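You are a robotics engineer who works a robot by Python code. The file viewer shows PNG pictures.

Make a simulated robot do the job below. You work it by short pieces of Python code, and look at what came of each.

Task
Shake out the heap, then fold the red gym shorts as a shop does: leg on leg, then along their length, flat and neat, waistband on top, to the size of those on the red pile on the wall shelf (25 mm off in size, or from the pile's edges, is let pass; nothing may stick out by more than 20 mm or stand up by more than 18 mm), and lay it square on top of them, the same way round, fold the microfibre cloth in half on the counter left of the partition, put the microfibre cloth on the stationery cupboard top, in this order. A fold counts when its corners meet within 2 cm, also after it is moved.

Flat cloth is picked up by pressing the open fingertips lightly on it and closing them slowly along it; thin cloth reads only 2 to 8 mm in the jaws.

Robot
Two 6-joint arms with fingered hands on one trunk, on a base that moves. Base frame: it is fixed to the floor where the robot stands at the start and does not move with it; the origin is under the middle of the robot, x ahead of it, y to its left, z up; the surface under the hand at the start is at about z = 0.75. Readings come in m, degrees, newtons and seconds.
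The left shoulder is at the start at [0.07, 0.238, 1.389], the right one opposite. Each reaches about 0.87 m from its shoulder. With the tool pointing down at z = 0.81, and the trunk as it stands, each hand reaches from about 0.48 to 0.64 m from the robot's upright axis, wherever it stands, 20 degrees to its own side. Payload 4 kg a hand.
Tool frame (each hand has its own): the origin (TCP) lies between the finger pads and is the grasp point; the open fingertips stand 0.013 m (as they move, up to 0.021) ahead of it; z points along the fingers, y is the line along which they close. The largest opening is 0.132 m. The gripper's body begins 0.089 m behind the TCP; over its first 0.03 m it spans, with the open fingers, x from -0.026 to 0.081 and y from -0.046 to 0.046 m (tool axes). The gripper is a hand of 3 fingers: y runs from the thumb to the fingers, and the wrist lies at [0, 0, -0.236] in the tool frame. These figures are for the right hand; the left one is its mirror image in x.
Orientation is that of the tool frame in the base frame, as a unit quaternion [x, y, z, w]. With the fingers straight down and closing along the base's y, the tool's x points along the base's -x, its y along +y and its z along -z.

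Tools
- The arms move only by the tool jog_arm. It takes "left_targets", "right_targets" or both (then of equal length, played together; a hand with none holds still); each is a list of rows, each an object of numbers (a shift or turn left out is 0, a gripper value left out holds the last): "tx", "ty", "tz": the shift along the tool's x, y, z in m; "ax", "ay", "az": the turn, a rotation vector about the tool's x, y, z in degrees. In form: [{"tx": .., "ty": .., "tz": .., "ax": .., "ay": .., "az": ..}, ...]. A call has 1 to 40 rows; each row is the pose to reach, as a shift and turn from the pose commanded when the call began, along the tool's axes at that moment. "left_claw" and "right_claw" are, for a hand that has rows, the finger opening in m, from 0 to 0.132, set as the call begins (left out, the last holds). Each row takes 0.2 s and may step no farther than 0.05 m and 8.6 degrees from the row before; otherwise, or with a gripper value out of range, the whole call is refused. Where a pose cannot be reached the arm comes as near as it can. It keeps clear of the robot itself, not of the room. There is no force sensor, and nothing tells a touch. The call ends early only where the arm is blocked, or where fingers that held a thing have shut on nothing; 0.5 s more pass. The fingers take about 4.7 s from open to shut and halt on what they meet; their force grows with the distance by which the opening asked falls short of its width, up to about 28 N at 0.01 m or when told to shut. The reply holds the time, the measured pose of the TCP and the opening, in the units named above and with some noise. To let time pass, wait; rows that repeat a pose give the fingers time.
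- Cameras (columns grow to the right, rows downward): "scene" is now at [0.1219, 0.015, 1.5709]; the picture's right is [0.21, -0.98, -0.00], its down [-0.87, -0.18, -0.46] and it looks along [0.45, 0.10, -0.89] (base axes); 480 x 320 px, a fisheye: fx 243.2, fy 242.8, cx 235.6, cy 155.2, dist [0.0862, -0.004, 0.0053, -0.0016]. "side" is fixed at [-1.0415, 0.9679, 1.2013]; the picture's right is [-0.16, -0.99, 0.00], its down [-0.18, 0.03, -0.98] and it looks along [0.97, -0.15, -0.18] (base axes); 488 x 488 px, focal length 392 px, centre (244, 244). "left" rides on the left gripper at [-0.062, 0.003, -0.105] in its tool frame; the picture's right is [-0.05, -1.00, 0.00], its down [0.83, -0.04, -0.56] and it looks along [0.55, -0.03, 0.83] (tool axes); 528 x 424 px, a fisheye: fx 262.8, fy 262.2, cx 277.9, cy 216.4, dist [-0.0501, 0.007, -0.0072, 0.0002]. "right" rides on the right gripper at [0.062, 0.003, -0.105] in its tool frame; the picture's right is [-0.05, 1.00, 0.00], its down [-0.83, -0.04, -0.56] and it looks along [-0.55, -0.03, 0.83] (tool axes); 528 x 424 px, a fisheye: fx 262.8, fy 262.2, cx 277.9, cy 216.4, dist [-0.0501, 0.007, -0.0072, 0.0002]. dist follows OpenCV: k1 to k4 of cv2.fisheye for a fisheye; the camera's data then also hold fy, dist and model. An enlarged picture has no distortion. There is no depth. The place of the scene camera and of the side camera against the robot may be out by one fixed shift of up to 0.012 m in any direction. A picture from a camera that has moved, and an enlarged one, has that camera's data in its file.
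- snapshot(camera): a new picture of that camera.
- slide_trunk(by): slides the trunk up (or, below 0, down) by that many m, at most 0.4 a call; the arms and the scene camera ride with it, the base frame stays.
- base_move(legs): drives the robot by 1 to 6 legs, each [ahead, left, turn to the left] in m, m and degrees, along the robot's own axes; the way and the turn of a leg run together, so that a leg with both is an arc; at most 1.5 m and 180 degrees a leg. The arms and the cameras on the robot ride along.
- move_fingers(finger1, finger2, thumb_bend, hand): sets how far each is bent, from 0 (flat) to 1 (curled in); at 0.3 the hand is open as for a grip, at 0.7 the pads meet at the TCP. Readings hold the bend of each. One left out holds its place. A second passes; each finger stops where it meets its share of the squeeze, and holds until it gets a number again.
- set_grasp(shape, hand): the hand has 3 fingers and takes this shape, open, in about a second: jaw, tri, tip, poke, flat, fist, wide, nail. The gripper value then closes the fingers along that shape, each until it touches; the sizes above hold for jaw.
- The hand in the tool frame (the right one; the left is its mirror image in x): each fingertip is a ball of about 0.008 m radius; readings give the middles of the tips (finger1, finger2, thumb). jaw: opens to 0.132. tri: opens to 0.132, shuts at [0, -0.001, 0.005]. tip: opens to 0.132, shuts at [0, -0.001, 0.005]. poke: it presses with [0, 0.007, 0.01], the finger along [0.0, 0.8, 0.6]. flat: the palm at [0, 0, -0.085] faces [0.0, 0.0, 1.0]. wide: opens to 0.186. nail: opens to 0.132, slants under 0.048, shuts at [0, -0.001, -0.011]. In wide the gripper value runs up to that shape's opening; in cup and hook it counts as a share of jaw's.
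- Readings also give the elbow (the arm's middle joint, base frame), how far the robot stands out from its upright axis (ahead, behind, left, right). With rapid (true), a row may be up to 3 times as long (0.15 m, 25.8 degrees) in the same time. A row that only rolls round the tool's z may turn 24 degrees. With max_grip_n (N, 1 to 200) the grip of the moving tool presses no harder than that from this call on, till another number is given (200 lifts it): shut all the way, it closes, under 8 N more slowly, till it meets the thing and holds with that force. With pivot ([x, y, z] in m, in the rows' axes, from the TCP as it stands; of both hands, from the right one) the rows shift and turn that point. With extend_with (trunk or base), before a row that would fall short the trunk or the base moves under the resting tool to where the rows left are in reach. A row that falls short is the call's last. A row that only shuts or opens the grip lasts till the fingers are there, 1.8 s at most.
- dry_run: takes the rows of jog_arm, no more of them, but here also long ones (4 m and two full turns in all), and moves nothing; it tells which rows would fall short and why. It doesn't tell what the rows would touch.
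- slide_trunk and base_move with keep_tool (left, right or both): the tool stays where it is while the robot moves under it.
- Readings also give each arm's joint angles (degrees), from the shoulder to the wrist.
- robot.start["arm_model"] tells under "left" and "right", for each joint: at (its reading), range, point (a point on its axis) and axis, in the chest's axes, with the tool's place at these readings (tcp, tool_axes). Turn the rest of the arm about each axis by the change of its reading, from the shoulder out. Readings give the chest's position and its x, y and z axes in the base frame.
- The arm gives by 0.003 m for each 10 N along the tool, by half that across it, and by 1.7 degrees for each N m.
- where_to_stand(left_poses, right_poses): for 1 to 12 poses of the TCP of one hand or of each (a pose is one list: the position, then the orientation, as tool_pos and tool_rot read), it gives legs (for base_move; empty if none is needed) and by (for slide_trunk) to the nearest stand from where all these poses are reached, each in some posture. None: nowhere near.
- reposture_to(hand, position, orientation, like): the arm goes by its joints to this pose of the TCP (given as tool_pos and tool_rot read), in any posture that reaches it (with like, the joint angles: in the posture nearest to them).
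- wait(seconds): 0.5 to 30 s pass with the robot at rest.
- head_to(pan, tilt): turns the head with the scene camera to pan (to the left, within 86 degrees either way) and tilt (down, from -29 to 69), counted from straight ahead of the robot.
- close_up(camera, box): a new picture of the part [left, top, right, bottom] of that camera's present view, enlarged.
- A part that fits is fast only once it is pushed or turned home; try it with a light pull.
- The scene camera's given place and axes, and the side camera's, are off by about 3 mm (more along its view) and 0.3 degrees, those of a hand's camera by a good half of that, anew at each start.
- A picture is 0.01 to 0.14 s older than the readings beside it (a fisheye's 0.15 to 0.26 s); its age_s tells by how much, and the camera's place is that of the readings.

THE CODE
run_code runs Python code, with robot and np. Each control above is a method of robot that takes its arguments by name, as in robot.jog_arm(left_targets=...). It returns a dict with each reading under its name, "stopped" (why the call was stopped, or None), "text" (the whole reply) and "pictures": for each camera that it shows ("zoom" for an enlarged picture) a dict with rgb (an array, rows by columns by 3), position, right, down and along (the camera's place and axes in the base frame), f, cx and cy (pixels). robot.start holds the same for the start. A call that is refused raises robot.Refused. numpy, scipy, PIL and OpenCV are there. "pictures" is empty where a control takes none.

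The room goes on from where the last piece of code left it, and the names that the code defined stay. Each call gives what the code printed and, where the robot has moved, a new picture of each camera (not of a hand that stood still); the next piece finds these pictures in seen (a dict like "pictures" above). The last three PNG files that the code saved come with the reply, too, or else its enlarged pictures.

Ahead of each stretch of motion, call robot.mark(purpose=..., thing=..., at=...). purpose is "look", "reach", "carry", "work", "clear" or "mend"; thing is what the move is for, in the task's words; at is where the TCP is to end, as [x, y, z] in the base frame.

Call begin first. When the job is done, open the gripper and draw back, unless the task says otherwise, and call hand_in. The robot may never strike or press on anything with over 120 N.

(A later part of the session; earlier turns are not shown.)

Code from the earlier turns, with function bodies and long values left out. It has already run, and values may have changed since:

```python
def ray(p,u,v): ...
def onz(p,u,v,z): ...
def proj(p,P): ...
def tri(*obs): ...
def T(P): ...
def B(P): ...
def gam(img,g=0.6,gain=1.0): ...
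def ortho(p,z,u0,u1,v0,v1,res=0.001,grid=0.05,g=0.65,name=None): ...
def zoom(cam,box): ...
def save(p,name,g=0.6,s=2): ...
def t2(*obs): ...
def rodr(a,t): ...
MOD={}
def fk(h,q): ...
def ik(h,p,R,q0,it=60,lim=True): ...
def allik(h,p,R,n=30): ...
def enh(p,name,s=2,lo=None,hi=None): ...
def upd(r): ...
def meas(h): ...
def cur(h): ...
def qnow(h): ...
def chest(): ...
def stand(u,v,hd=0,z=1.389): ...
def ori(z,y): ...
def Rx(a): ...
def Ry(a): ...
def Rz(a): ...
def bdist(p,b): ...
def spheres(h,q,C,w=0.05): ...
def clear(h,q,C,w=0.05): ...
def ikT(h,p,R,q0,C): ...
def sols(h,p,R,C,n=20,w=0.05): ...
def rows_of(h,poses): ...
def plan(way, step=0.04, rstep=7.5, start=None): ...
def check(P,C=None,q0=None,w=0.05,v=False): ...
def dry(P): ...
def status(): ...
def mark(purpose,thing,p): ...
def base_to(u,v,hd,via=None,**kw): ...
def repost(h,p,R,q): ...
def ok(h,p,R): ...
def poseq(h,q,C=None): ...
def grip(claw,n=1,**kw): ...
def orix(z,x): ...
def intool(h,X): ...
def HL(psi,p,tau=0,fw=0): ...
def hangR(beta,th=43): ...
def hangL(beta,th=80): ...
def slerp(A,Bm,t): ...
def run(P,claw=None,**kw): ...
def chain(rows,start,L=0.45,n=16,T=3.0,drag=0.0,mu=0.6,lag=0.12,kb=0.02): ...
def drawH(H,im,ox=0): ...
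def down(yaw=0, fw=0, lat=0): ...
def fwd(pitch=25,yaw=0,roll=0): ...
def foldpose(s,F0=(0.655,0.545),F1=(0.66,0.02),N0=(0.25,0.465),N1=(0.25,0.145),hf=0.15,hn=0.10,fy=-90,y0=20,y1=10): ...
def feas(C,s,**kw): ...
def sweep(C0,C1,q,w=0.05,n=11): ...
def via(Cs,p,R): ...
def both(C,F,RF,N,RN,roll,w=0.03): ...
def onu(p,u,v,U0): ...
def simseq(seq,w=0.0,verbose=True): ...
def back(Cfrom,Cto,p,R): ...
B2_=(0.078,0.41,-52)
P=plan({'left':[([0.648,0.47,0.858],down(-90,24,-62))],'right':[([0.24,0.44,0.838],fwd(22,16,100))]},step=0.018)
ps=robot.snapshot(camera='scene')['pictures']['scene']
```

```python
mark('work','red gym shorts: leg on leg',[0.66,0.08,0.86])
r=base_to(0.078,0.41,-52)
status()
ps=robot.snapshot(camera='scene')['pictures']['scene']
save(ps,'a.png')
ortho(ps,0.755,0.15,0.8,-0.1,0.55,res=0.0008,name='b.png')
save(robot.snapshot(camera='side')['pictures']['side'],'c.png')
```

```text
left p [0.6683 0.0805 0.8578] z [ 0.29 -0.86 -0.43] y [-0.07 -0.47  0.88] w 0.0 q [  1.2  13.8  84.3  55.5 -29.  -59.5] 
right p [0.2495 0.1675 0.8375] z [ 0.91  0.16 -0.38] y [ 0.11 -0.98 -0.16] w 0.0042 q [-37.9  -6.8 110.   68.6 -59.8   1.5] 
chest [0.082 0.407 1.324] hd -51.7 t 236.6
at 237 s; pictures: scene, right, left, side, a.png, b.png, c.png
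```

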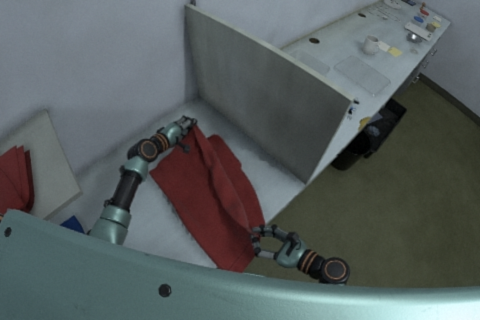

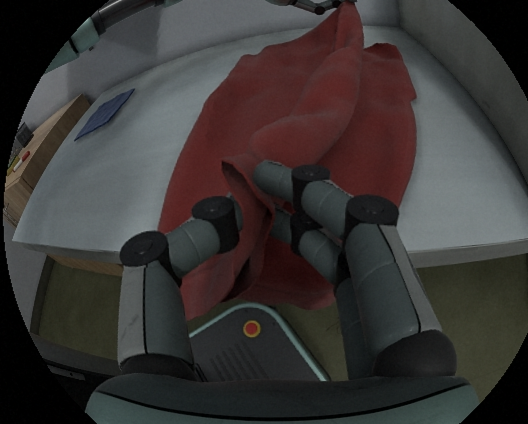

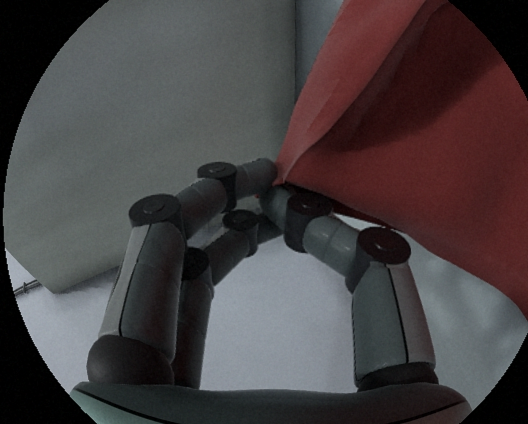

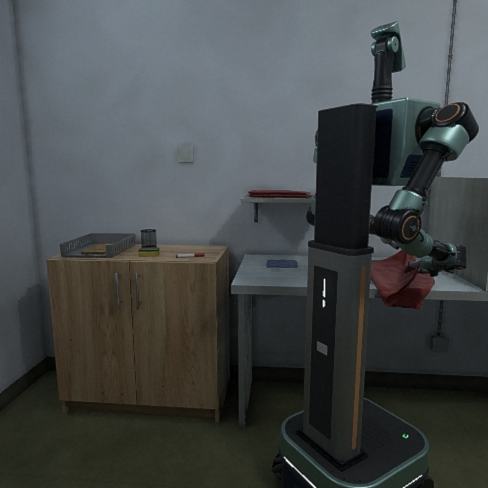

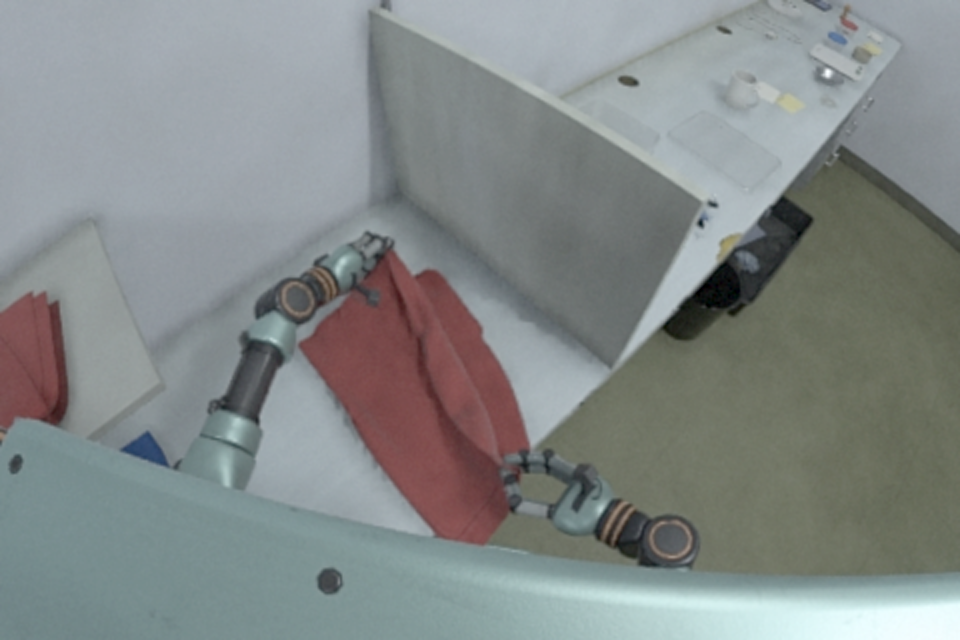

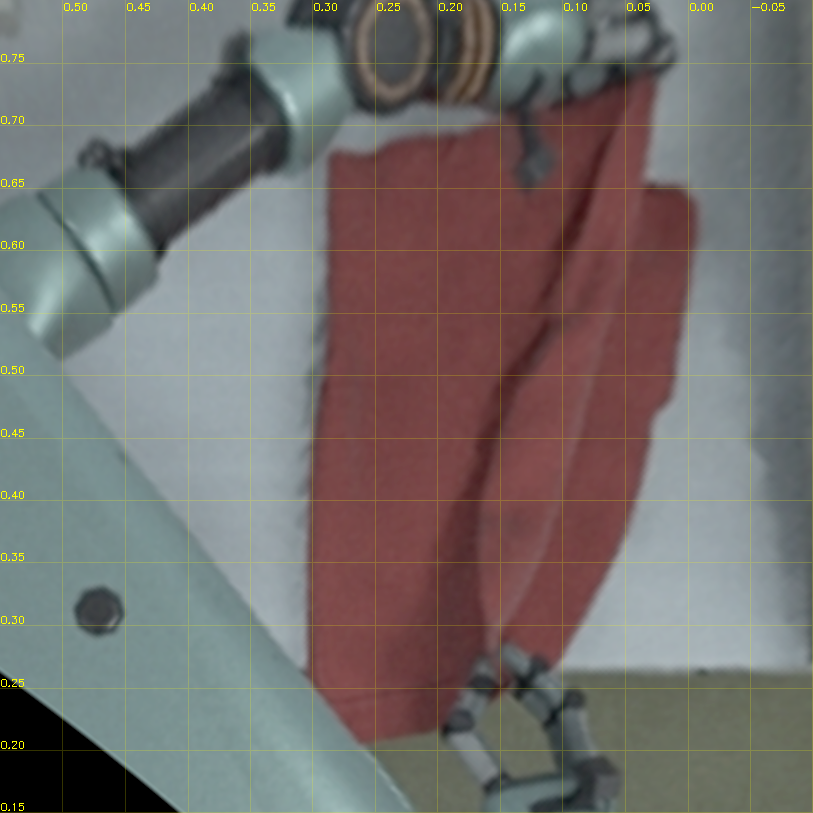

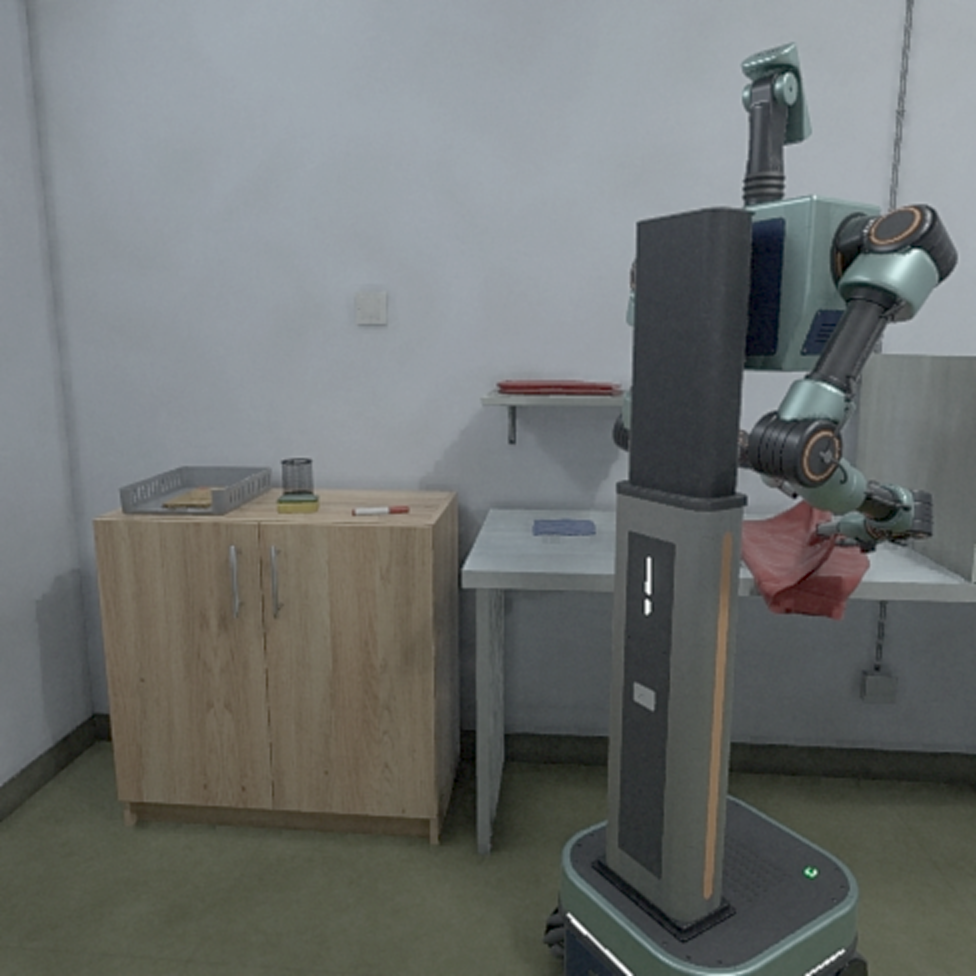

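```python
P=plan({'left':[([0.655,0.042,0.825],down(-90,16,-8))],'right':[([0.238,0.155,0.802],fwd(18,6,178))]},step=0.02)
check(P,w=0.0)
dry(P)
```

```text
left rows 11 ikerr 0.0001 maxdq 11 clear (0.051, 'shelf', 'fore', 0) qend [ 32.  -5.  60. -13. -76. -34.]
right rows 11 ikerr 0.0002 maxdq 6 clear (0.123, 'counter', 'palm', 10) qend [-35.  -3.  98.  84. -54.  67.]
arm-arm 0.269
every row is in reach
left fingertips at the last pose, as now bent (base frame): [[0.633, -0.128, 0.819], [0.658, -0.123, 0.825], [0.646, -0.121, 0.824]]
right fingertips at the last pose, as now bent (base frame): [[0.272, 0.079, 0.804], [0.275, 0.103, 0.805], [0.276, 0.091, 0.816]]
at 237 s; pictures: scene, side
```

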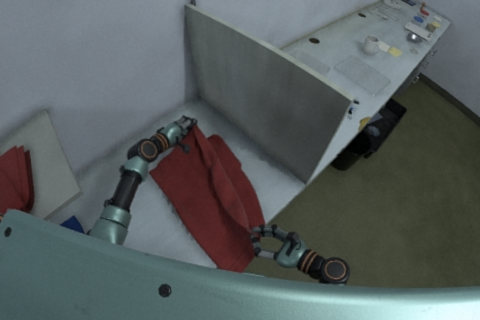

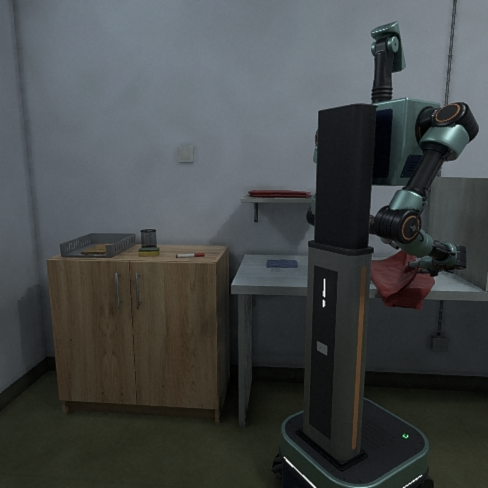

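```python
mark('work','red gym shorts: leg on leg',[0.655,0.042,0.825])
r=run(P)
status()
ps=robot.snapshot(camera='scene')['pictures']['scene']
save(ps,'a.png')
ortho(ps,0.755,0.15,0.8,-0.1,0.55,res=0.0008,name='b.png')
save(robot.snapshot(camera='right')['pictures']['right'],'c.png')
```

```text
left p [0.6543 0.043  0.8256] z [ 0.27 -0.14 -0.95] y [-0.   -0.99  0.14] w 0.0 q [ 30.9  -5.2  62.  -12.9 -77.2 -34. ] ('err', array([-0.0007,  0.001 ,  0.0006]))
right p [0.2377 0.1553 0.8026] z [ 0.95  0.1  -0.31] y [-0.3  -0.07 -0.95] w 0.0042 q [-35.7  -2.6  98.7  84.3 -54.   67.2] ('err', array([-0.0003,  0.0003,  0.0006]))
chest [0.082 0.407 1.324] hd -51.7 t 239.7
at 240 s; pictures: scene, right, left, side, a.png, b.png, c.png
```

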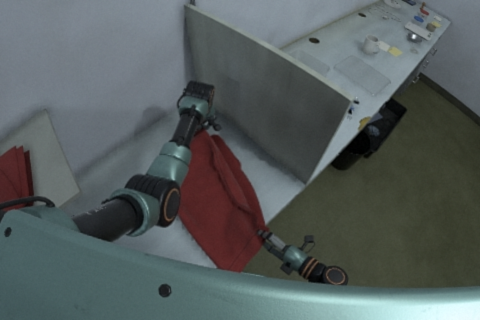

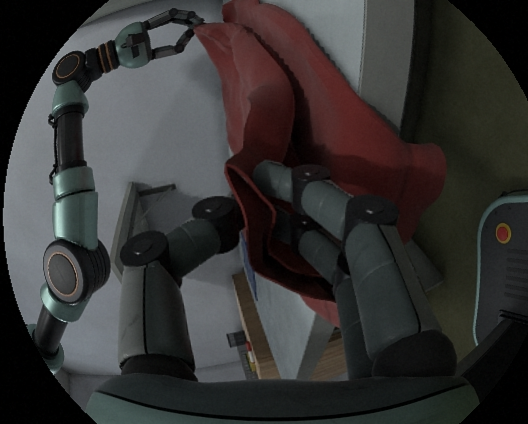

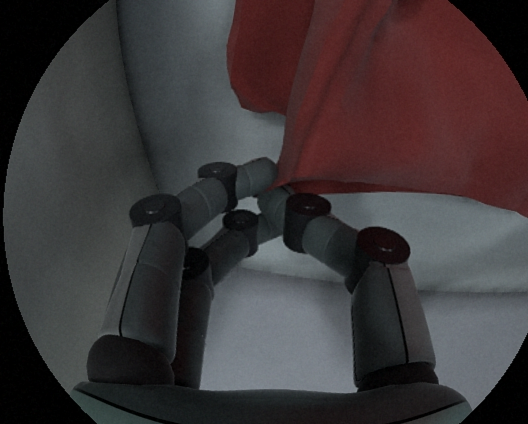

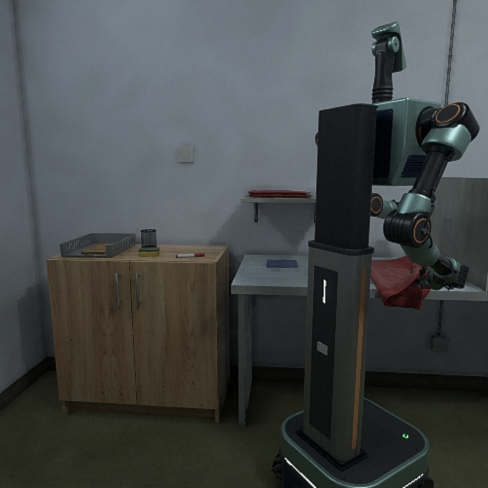

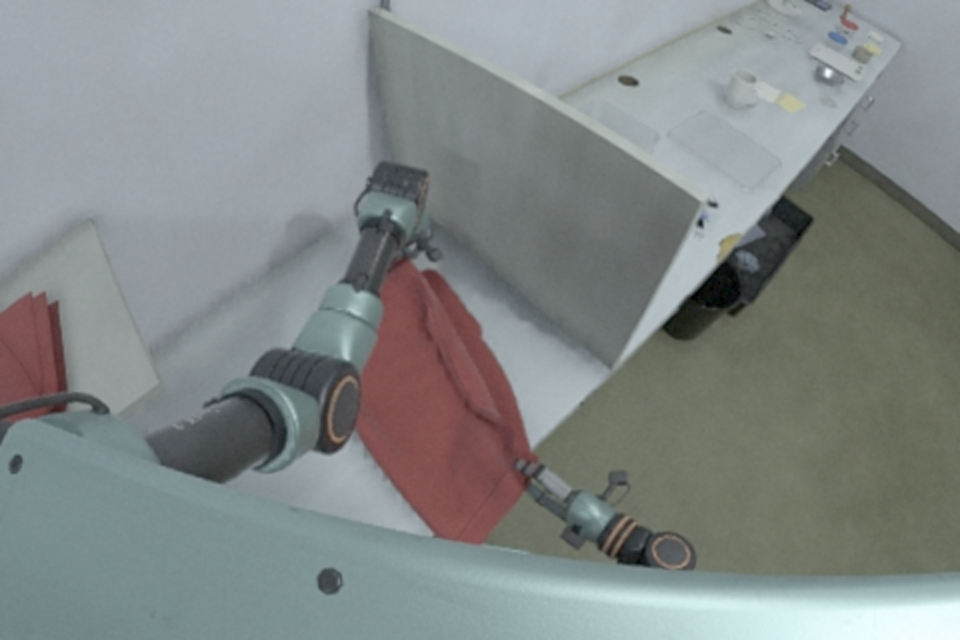

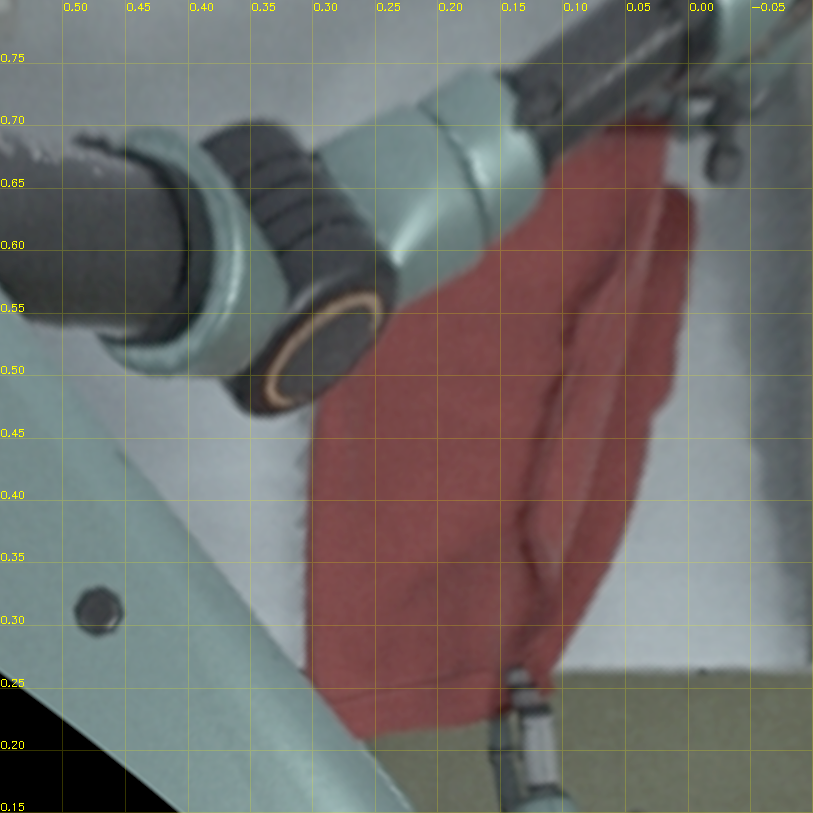

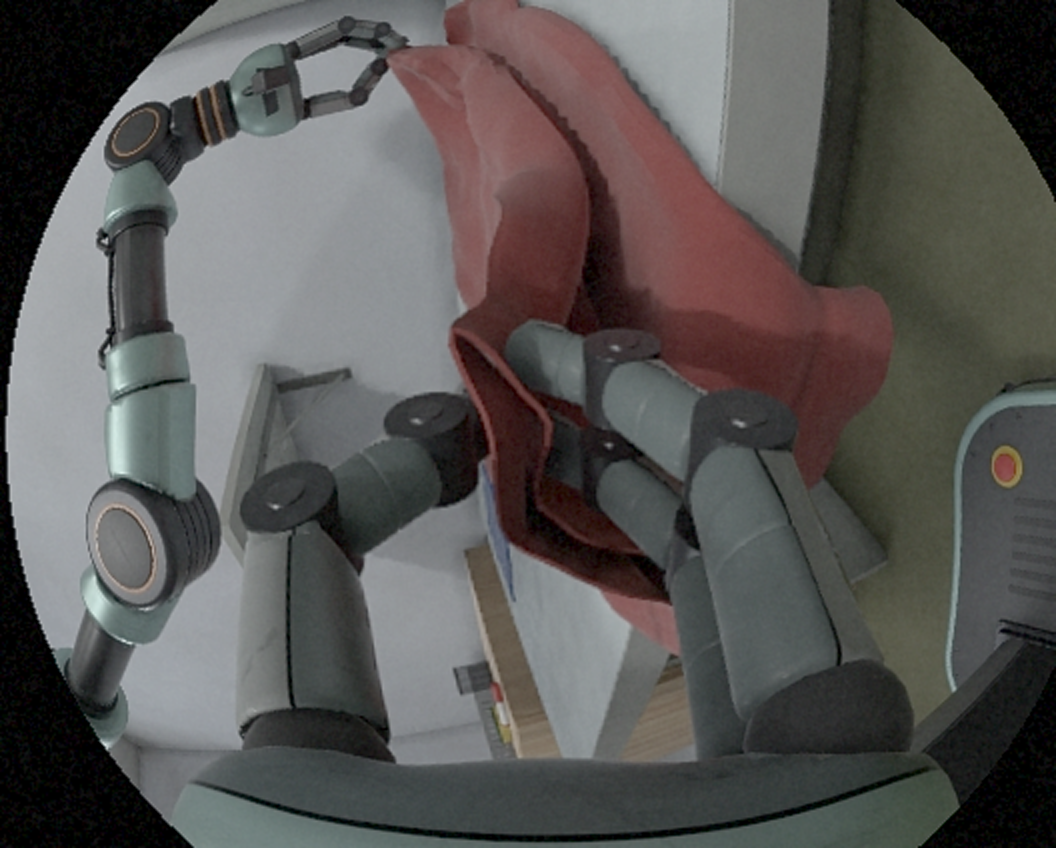

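```python
status()
z=zoom('scene',[180,115,290,255]);save(z,'a.png',g=0.6,s=1);print(z['rgb'].shape)
save(robot.snapshot(camera='left')['pictures']['left'],'b.png')
z2=zoom('side',[360,240,450,320]);save(z2,'c.png',g=0.6,s=1)
```

```text
left p [0.6543 0.043  0.8256] z [ 0.27 -0.14 -0.95] y [-0.   -0.99  0.14] w 0.0 q [ 30.9  -5.2  62.  -12.9 -77.2 -34. ] ('err', array([-0.0007,  0.001 ,  0.0006]))
right p [0.2377 0.1553 0.8026] z [ 0.95  0.1  -0.31] y [-0.3  -0.07 -0.95] w 0.0042 q [-35.7  -2.6  98.7  84.3 -54.   67.2] ('err', array([-0.0003,  0.0003,  0.0006]))
chest [0.082 0.407 1.324] hd -51.7 t 239.7
(480, 480, 3)
at 240 s; pictures: a.png, b.png, c.png
```

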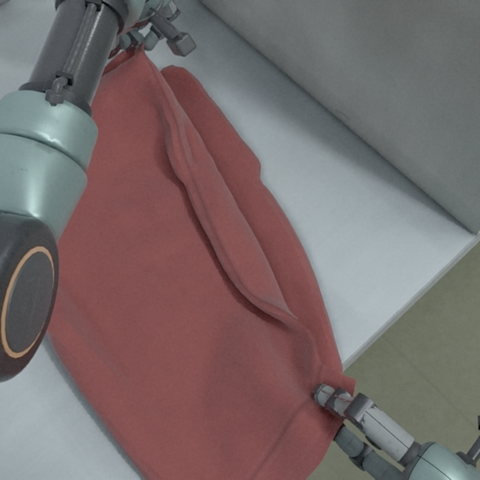

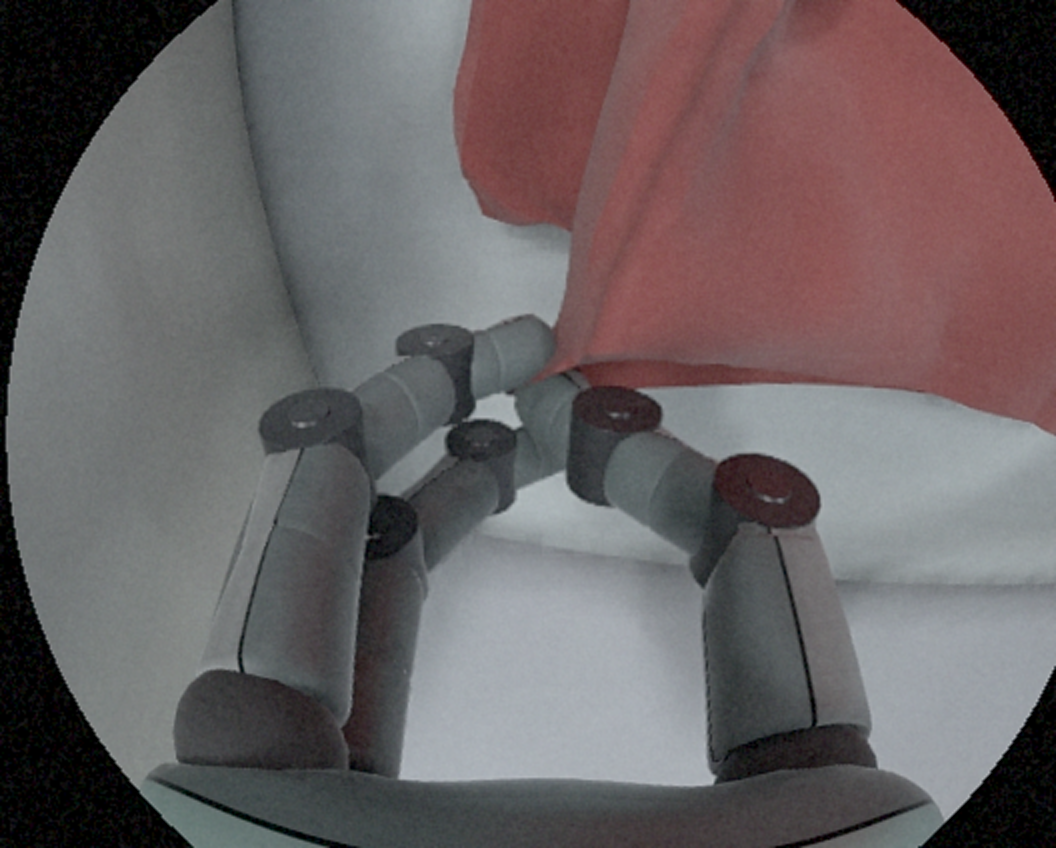

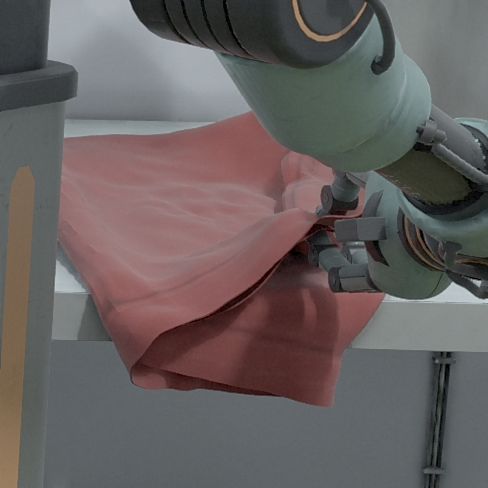

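```python
pr=robot.snapshot(camera='right')['pictures']['right'];pl=robot.snapshot(camera='left')['pictures']['left']
print('lower waist corner',t2((z2,331,405),(pr,436,146)), t2((z2,331,405),(z,352,382)))
print('lower waist seam at side',t2((z2,339,362),(pr,403,142)))
print('top waist corner',t2((pr,227,164),(z,340,388)))
print('lower hem corner', t2((pl,242,107),(z,172,66)))
zz=zoom('scene',[200,225,290,285]);save(zz,'a.png',g=0.6,s=2)
zr=zoom('right',[180,90,470,380]);save(zr,'b.png',g=0.6,s=2)
ortho(pl,0.755,0.45,0.85,-0.1,0.35,res=0.0006,name='c.png')
```

```text
lower waist corner (array([0.248 , 0.1378, 0.6836]), [0.0022, 0.0022]) (array([0.2596, 0.1099, 0.681 ]), [0.0212, 0.0212])
lower waist seam at side (array([0.2495, 0.1349, 0.7162]), [0.0032, 0.0032])
top waist corner (array([0.2441, 0.1376, 0.823 ]), [0.0015, 0.0015])
lower hem corner (array([0.6293, 0.0136, 0.7821]), [0.0006, 0.0006])
at 240 s; pictures: a.png, b.png, c.png
```

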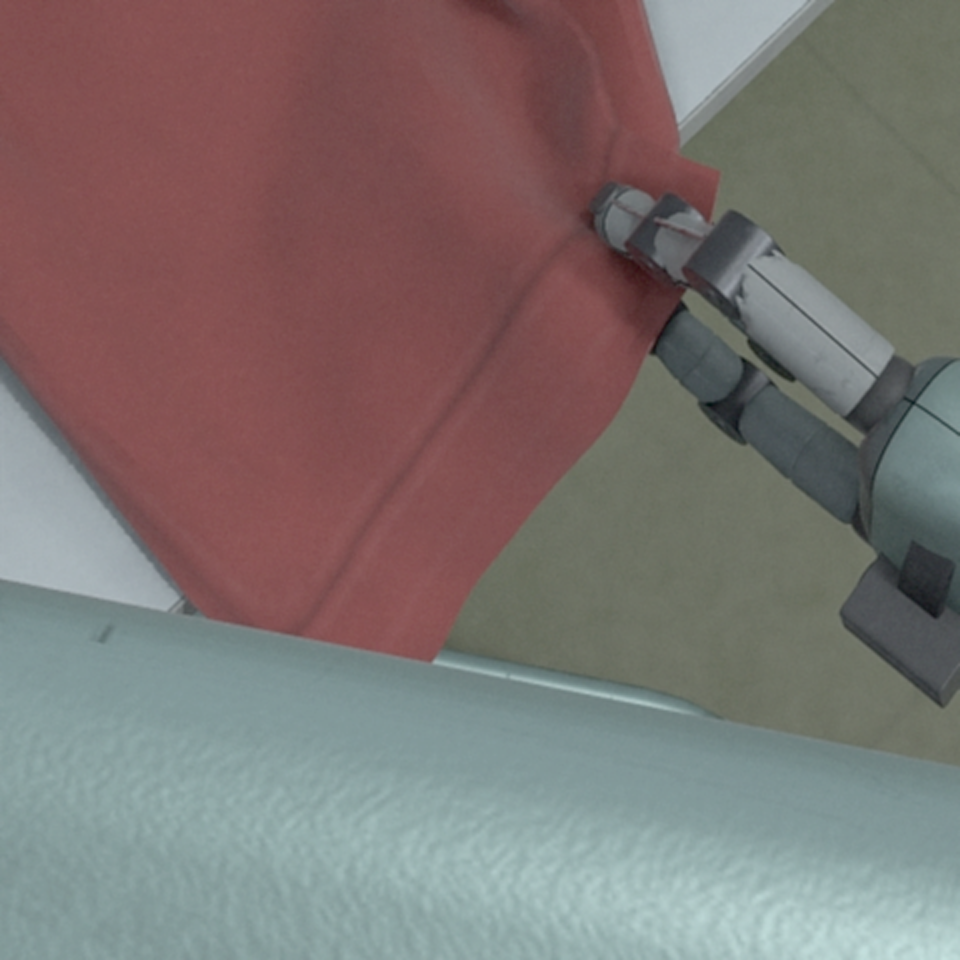

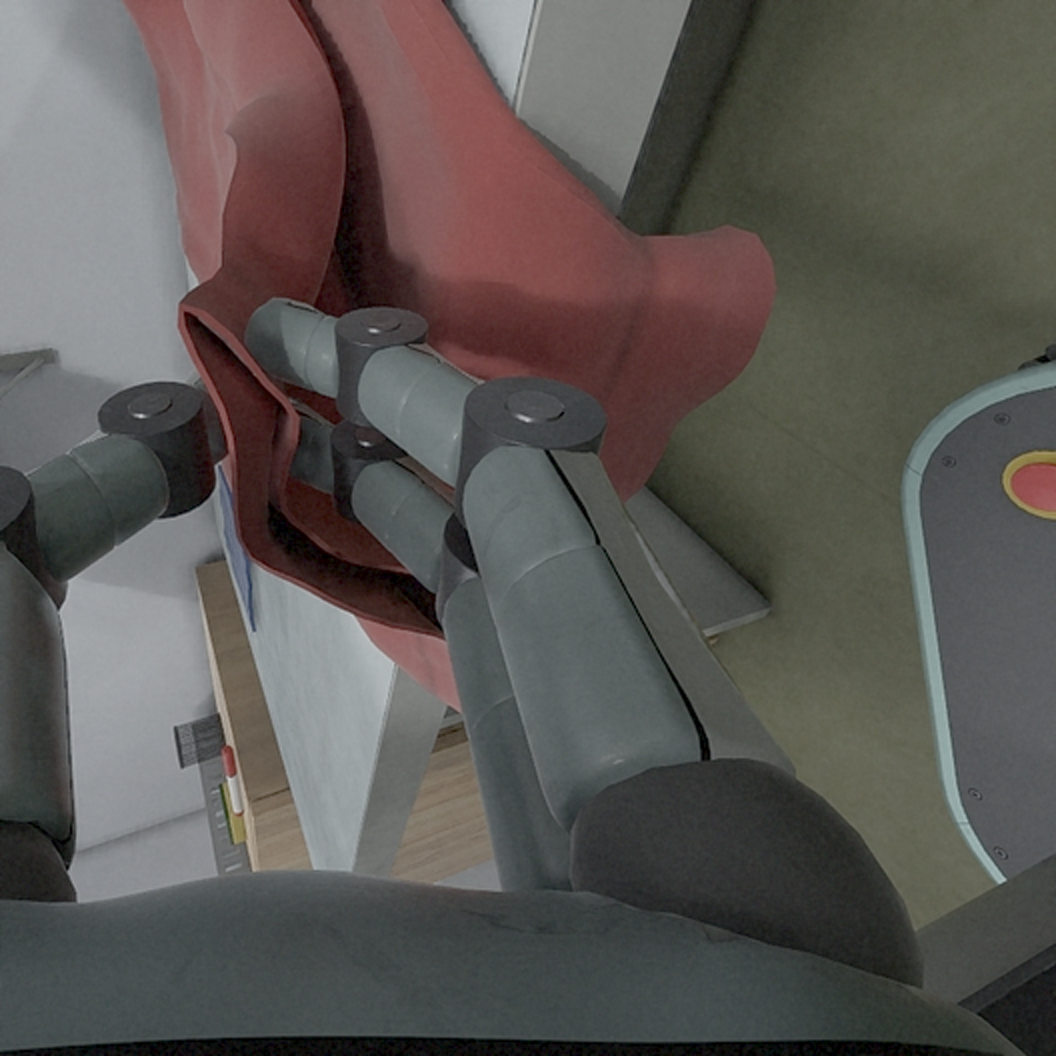

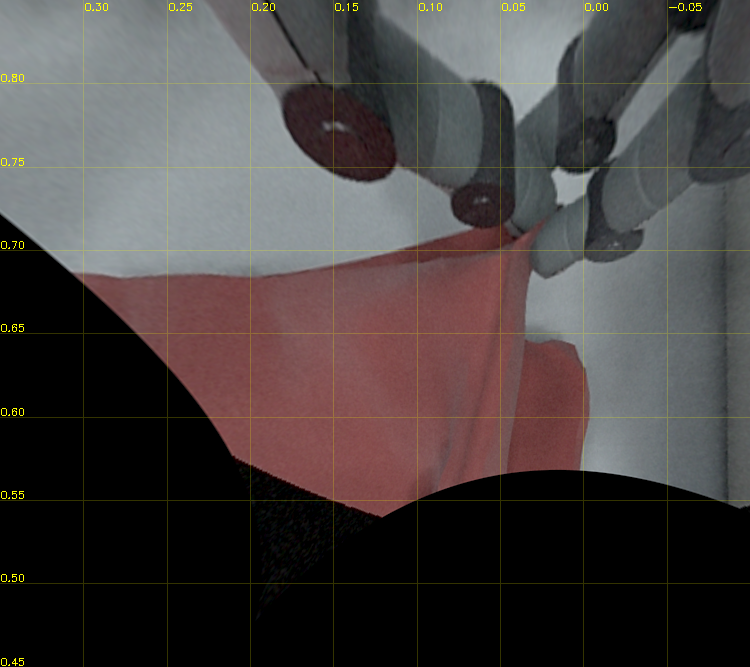

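```python
zl=zoom('left',[200,20,340,160]);save(zl,'a.png',g=0.6,s=2)
zr2=zoom('right',[180,0,290,70]);save(zr2,'b.png',g=0.6,s=2)
zs=zoom('scene',[185,115,245,175]);save(zs,'c.png',g=0.6,s=2)
print(T(pl['position']),T(pr['position']))
```

```text
[0.5666 0.0507 0.9088] [0.144  0.0837 0.8338]
at 240 s; pictures: a.png, b.png, c.png
```

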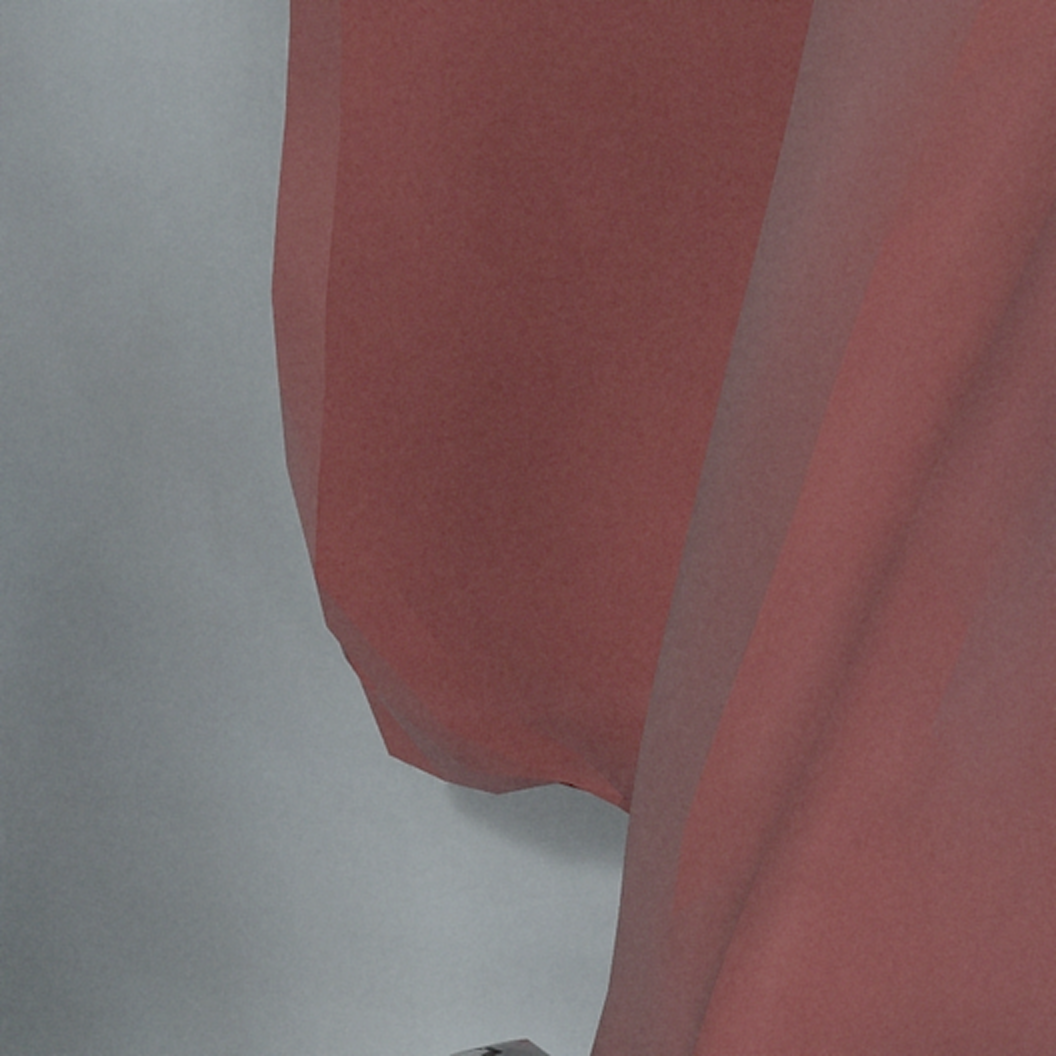

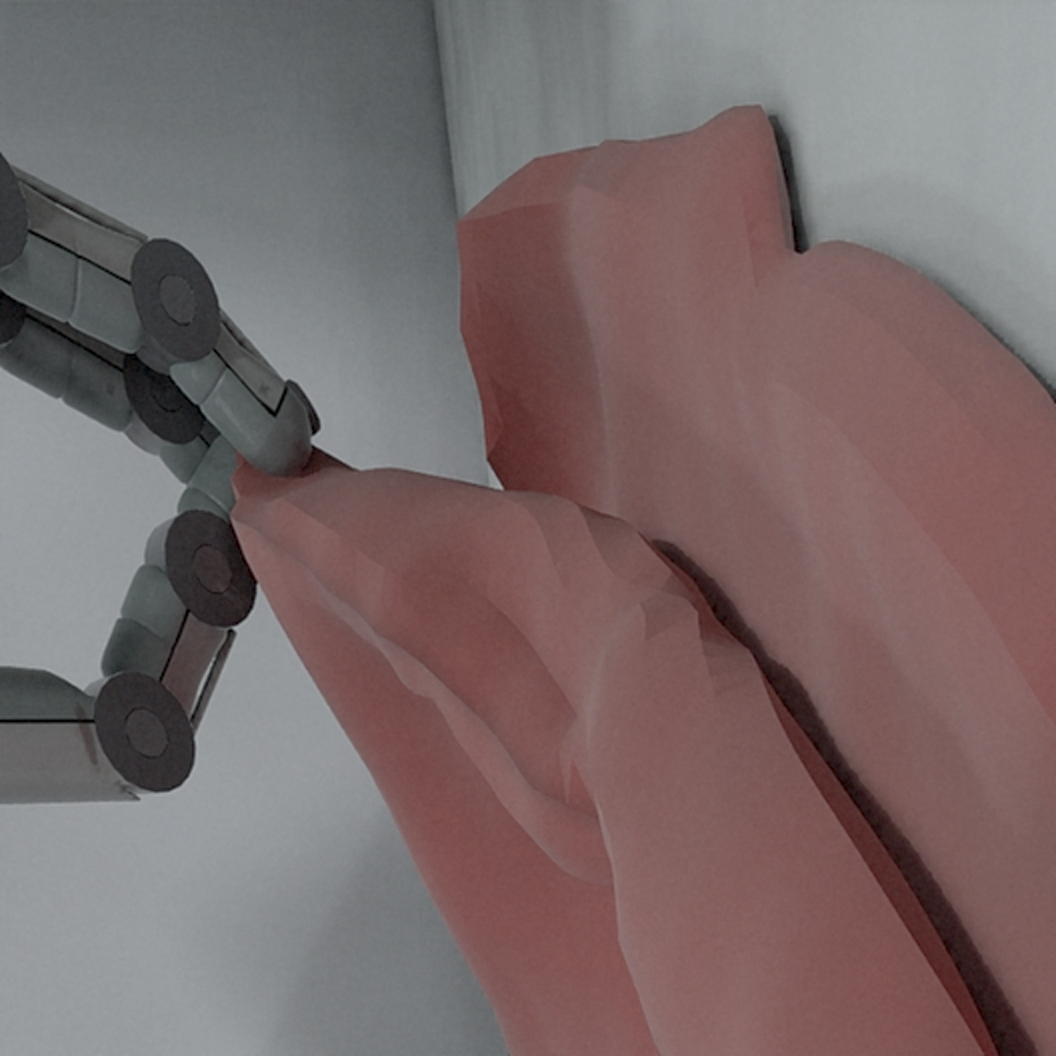

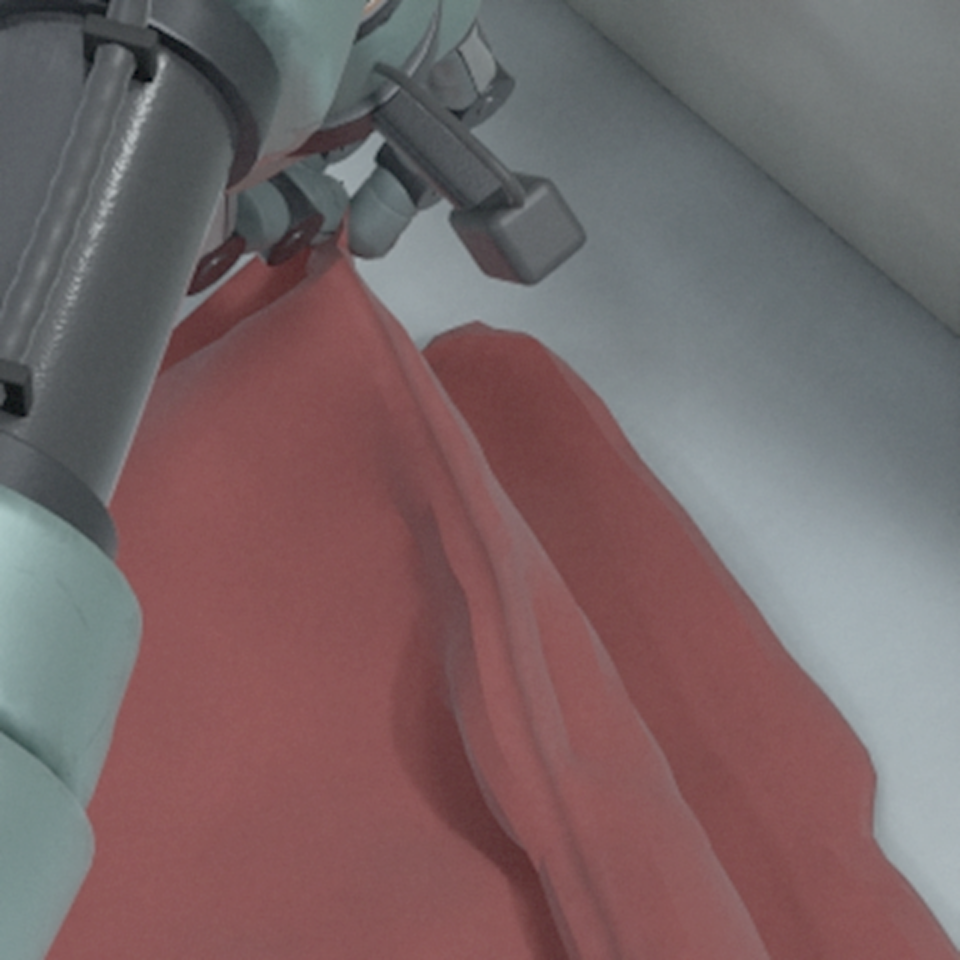

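```python
P=plan({'left':[([0.638,0.012,0.800],down(-90,14,-4))],'right':[([0.223,0.155,0.772],fwd(8,6,185))]},step=0.012)
check(P,w=0.0)
mark('work','red gym shorts: leg on leg',[0.638,0.012,0.80])
r=run(P)
status()
z=zoom('scene',[180,115,290,265]);save(z,'a.png',g=0.6,s=2)
ps=robot.snapshot(camera='scene')['pictures']['scene']
save(robot.snapshot(camera='left')['pictures']['left'],'b.png')
save(robot.snapshot(camera='right')['pictures']['right'],'c.png')
```

```text
left rows 4 ikerr 0.0000 maxdq 7 clear (0.05, 'part', 'finger', 3) qend [ 42.  -8.  38. -16. -70. -29.]
right rows 4 ikerr 0.0000 maxdq 6 clear (0.122, 'counter', 'palm', 0) qend [-29.   1.  79. 106. -60.  53.]
arm-arm 0.285
left p [0.6379 0.0129 0.8003] z [ 0.24 -0.07 -0.97] y [ 0.01 -1.    0.07] w 0.0 q [ 40.7  -8.   41.3 -16.5 -71.5 -29.2] ('err', array([-0.0001,  0.0009,  0.0003]))
right p [0.2225 0.1555 0.7717] z [ 0.98  0.1  -0.14] y [-0.15  0.07 -0.99] w 0.0042 q [-29.9   0.7  80.1 106.1 -60.2  53.2] ('err', array([-0.0005,  0.0005, -0.0003]))
chest [0.082 0.406 1.324] hd -51.7 t 241.9
at 242 s; pictures: scene, right, left, side, a.png, b.png, c.png
```

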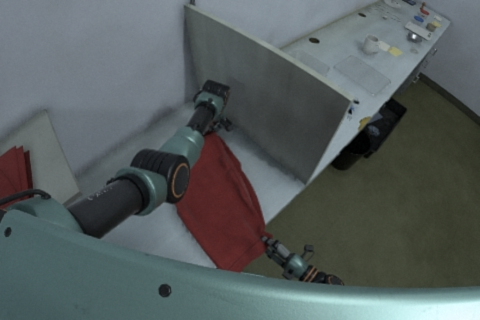

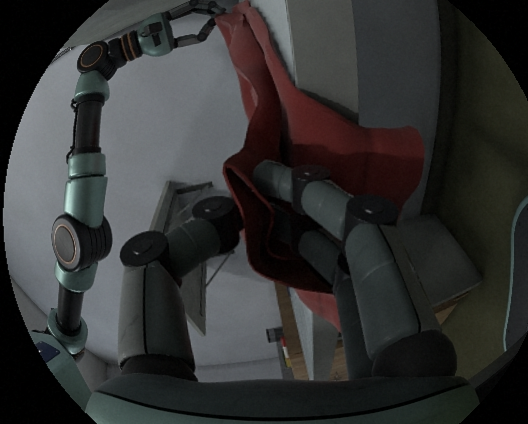

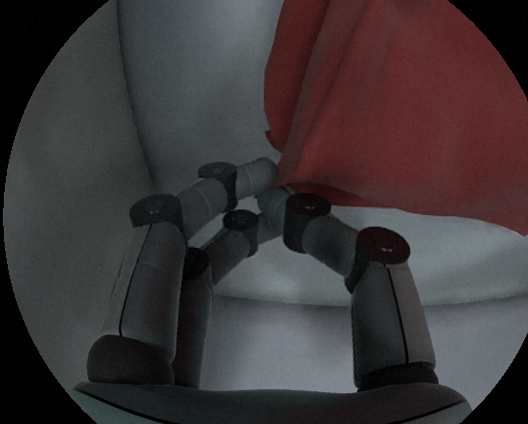

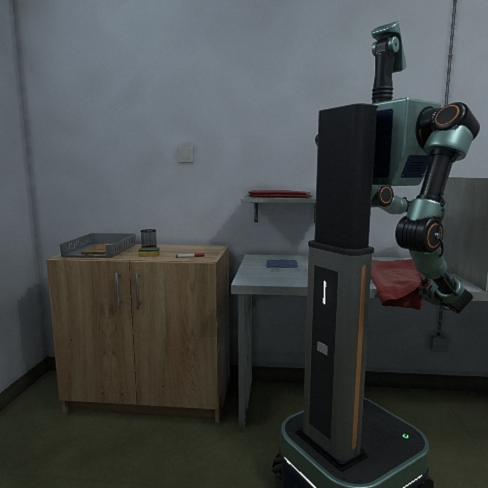

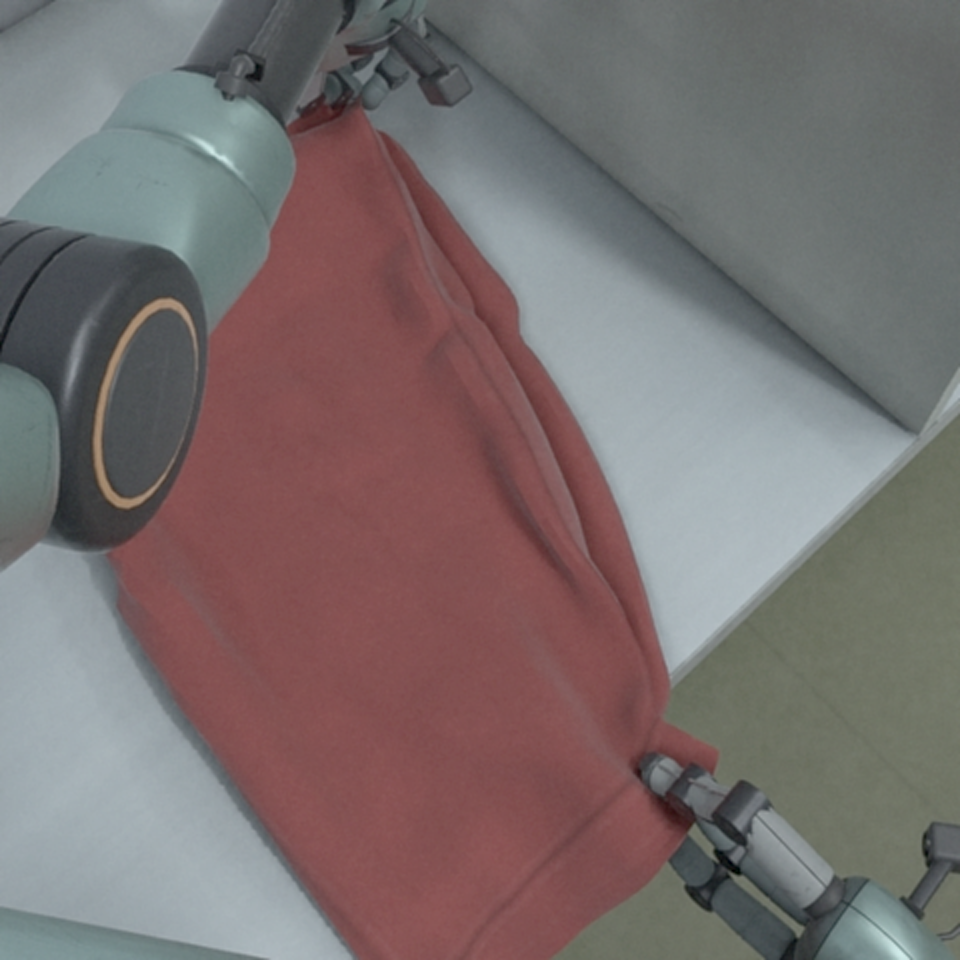

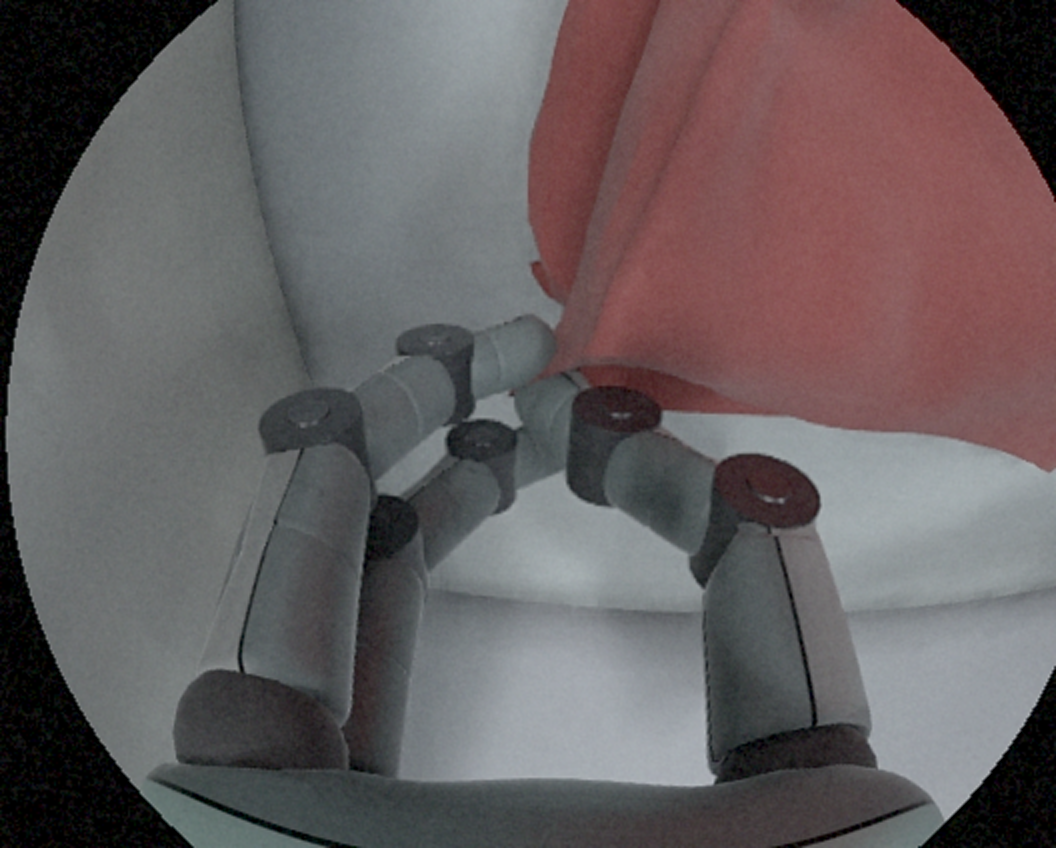

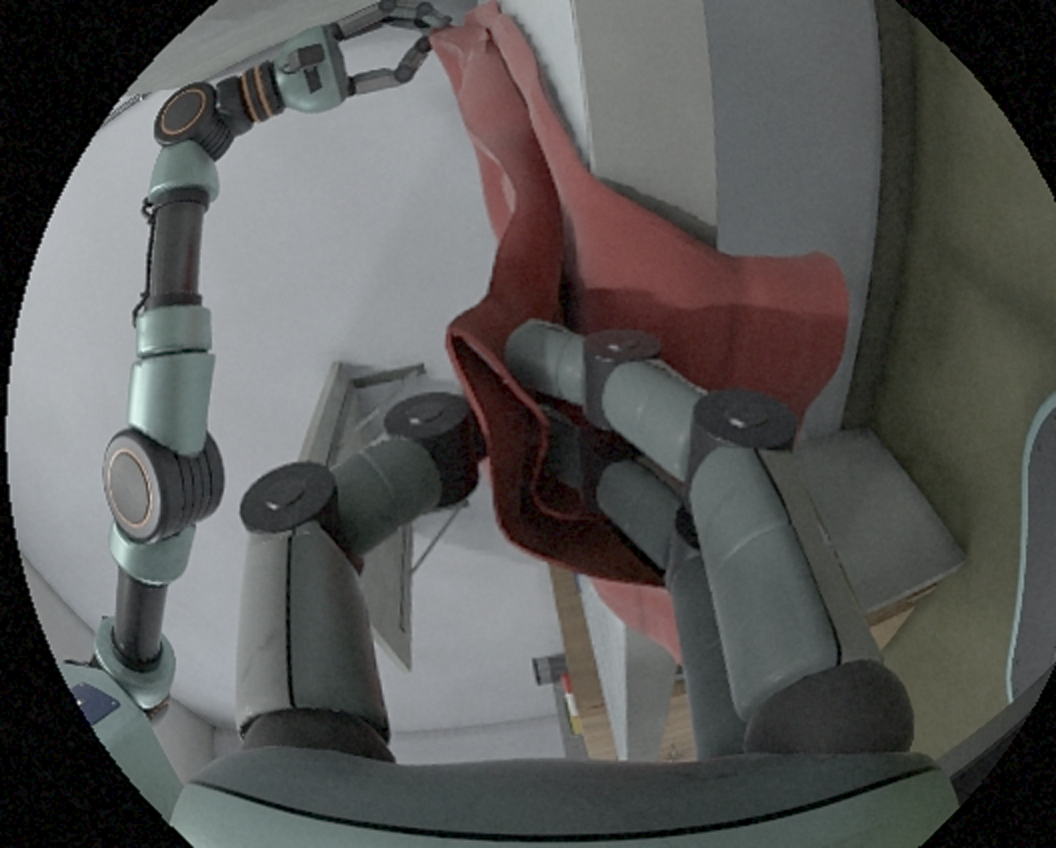

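```python
pl=robot.snapshot(camera='left')['pictures']['left'];pr=robot.snapshot(camera='right')['pictures']['right']
zl=zoom('left',[220,90,360,230]);save(zl,'a.png',g=0.6,s=2)
zr2=zoom('right',[195,0,285,60]);save(zr2,'b.png',g=0.6,s=2)
ortho(z,0.76,0.15,0.72,-0.08,0.36,res=0.0006,name='c.png')
for zz_ in (0.755,0.765,0.775):print(T(onz(pl,266,131,zz_)))
```

```text
[0.6273 0.0013 0.755 ]
[0.6217 0.0024 0.765 ]
[0.6161 0.0034 0.775 ]
at 242 s; pictures: a.png, b.png, c.png
```

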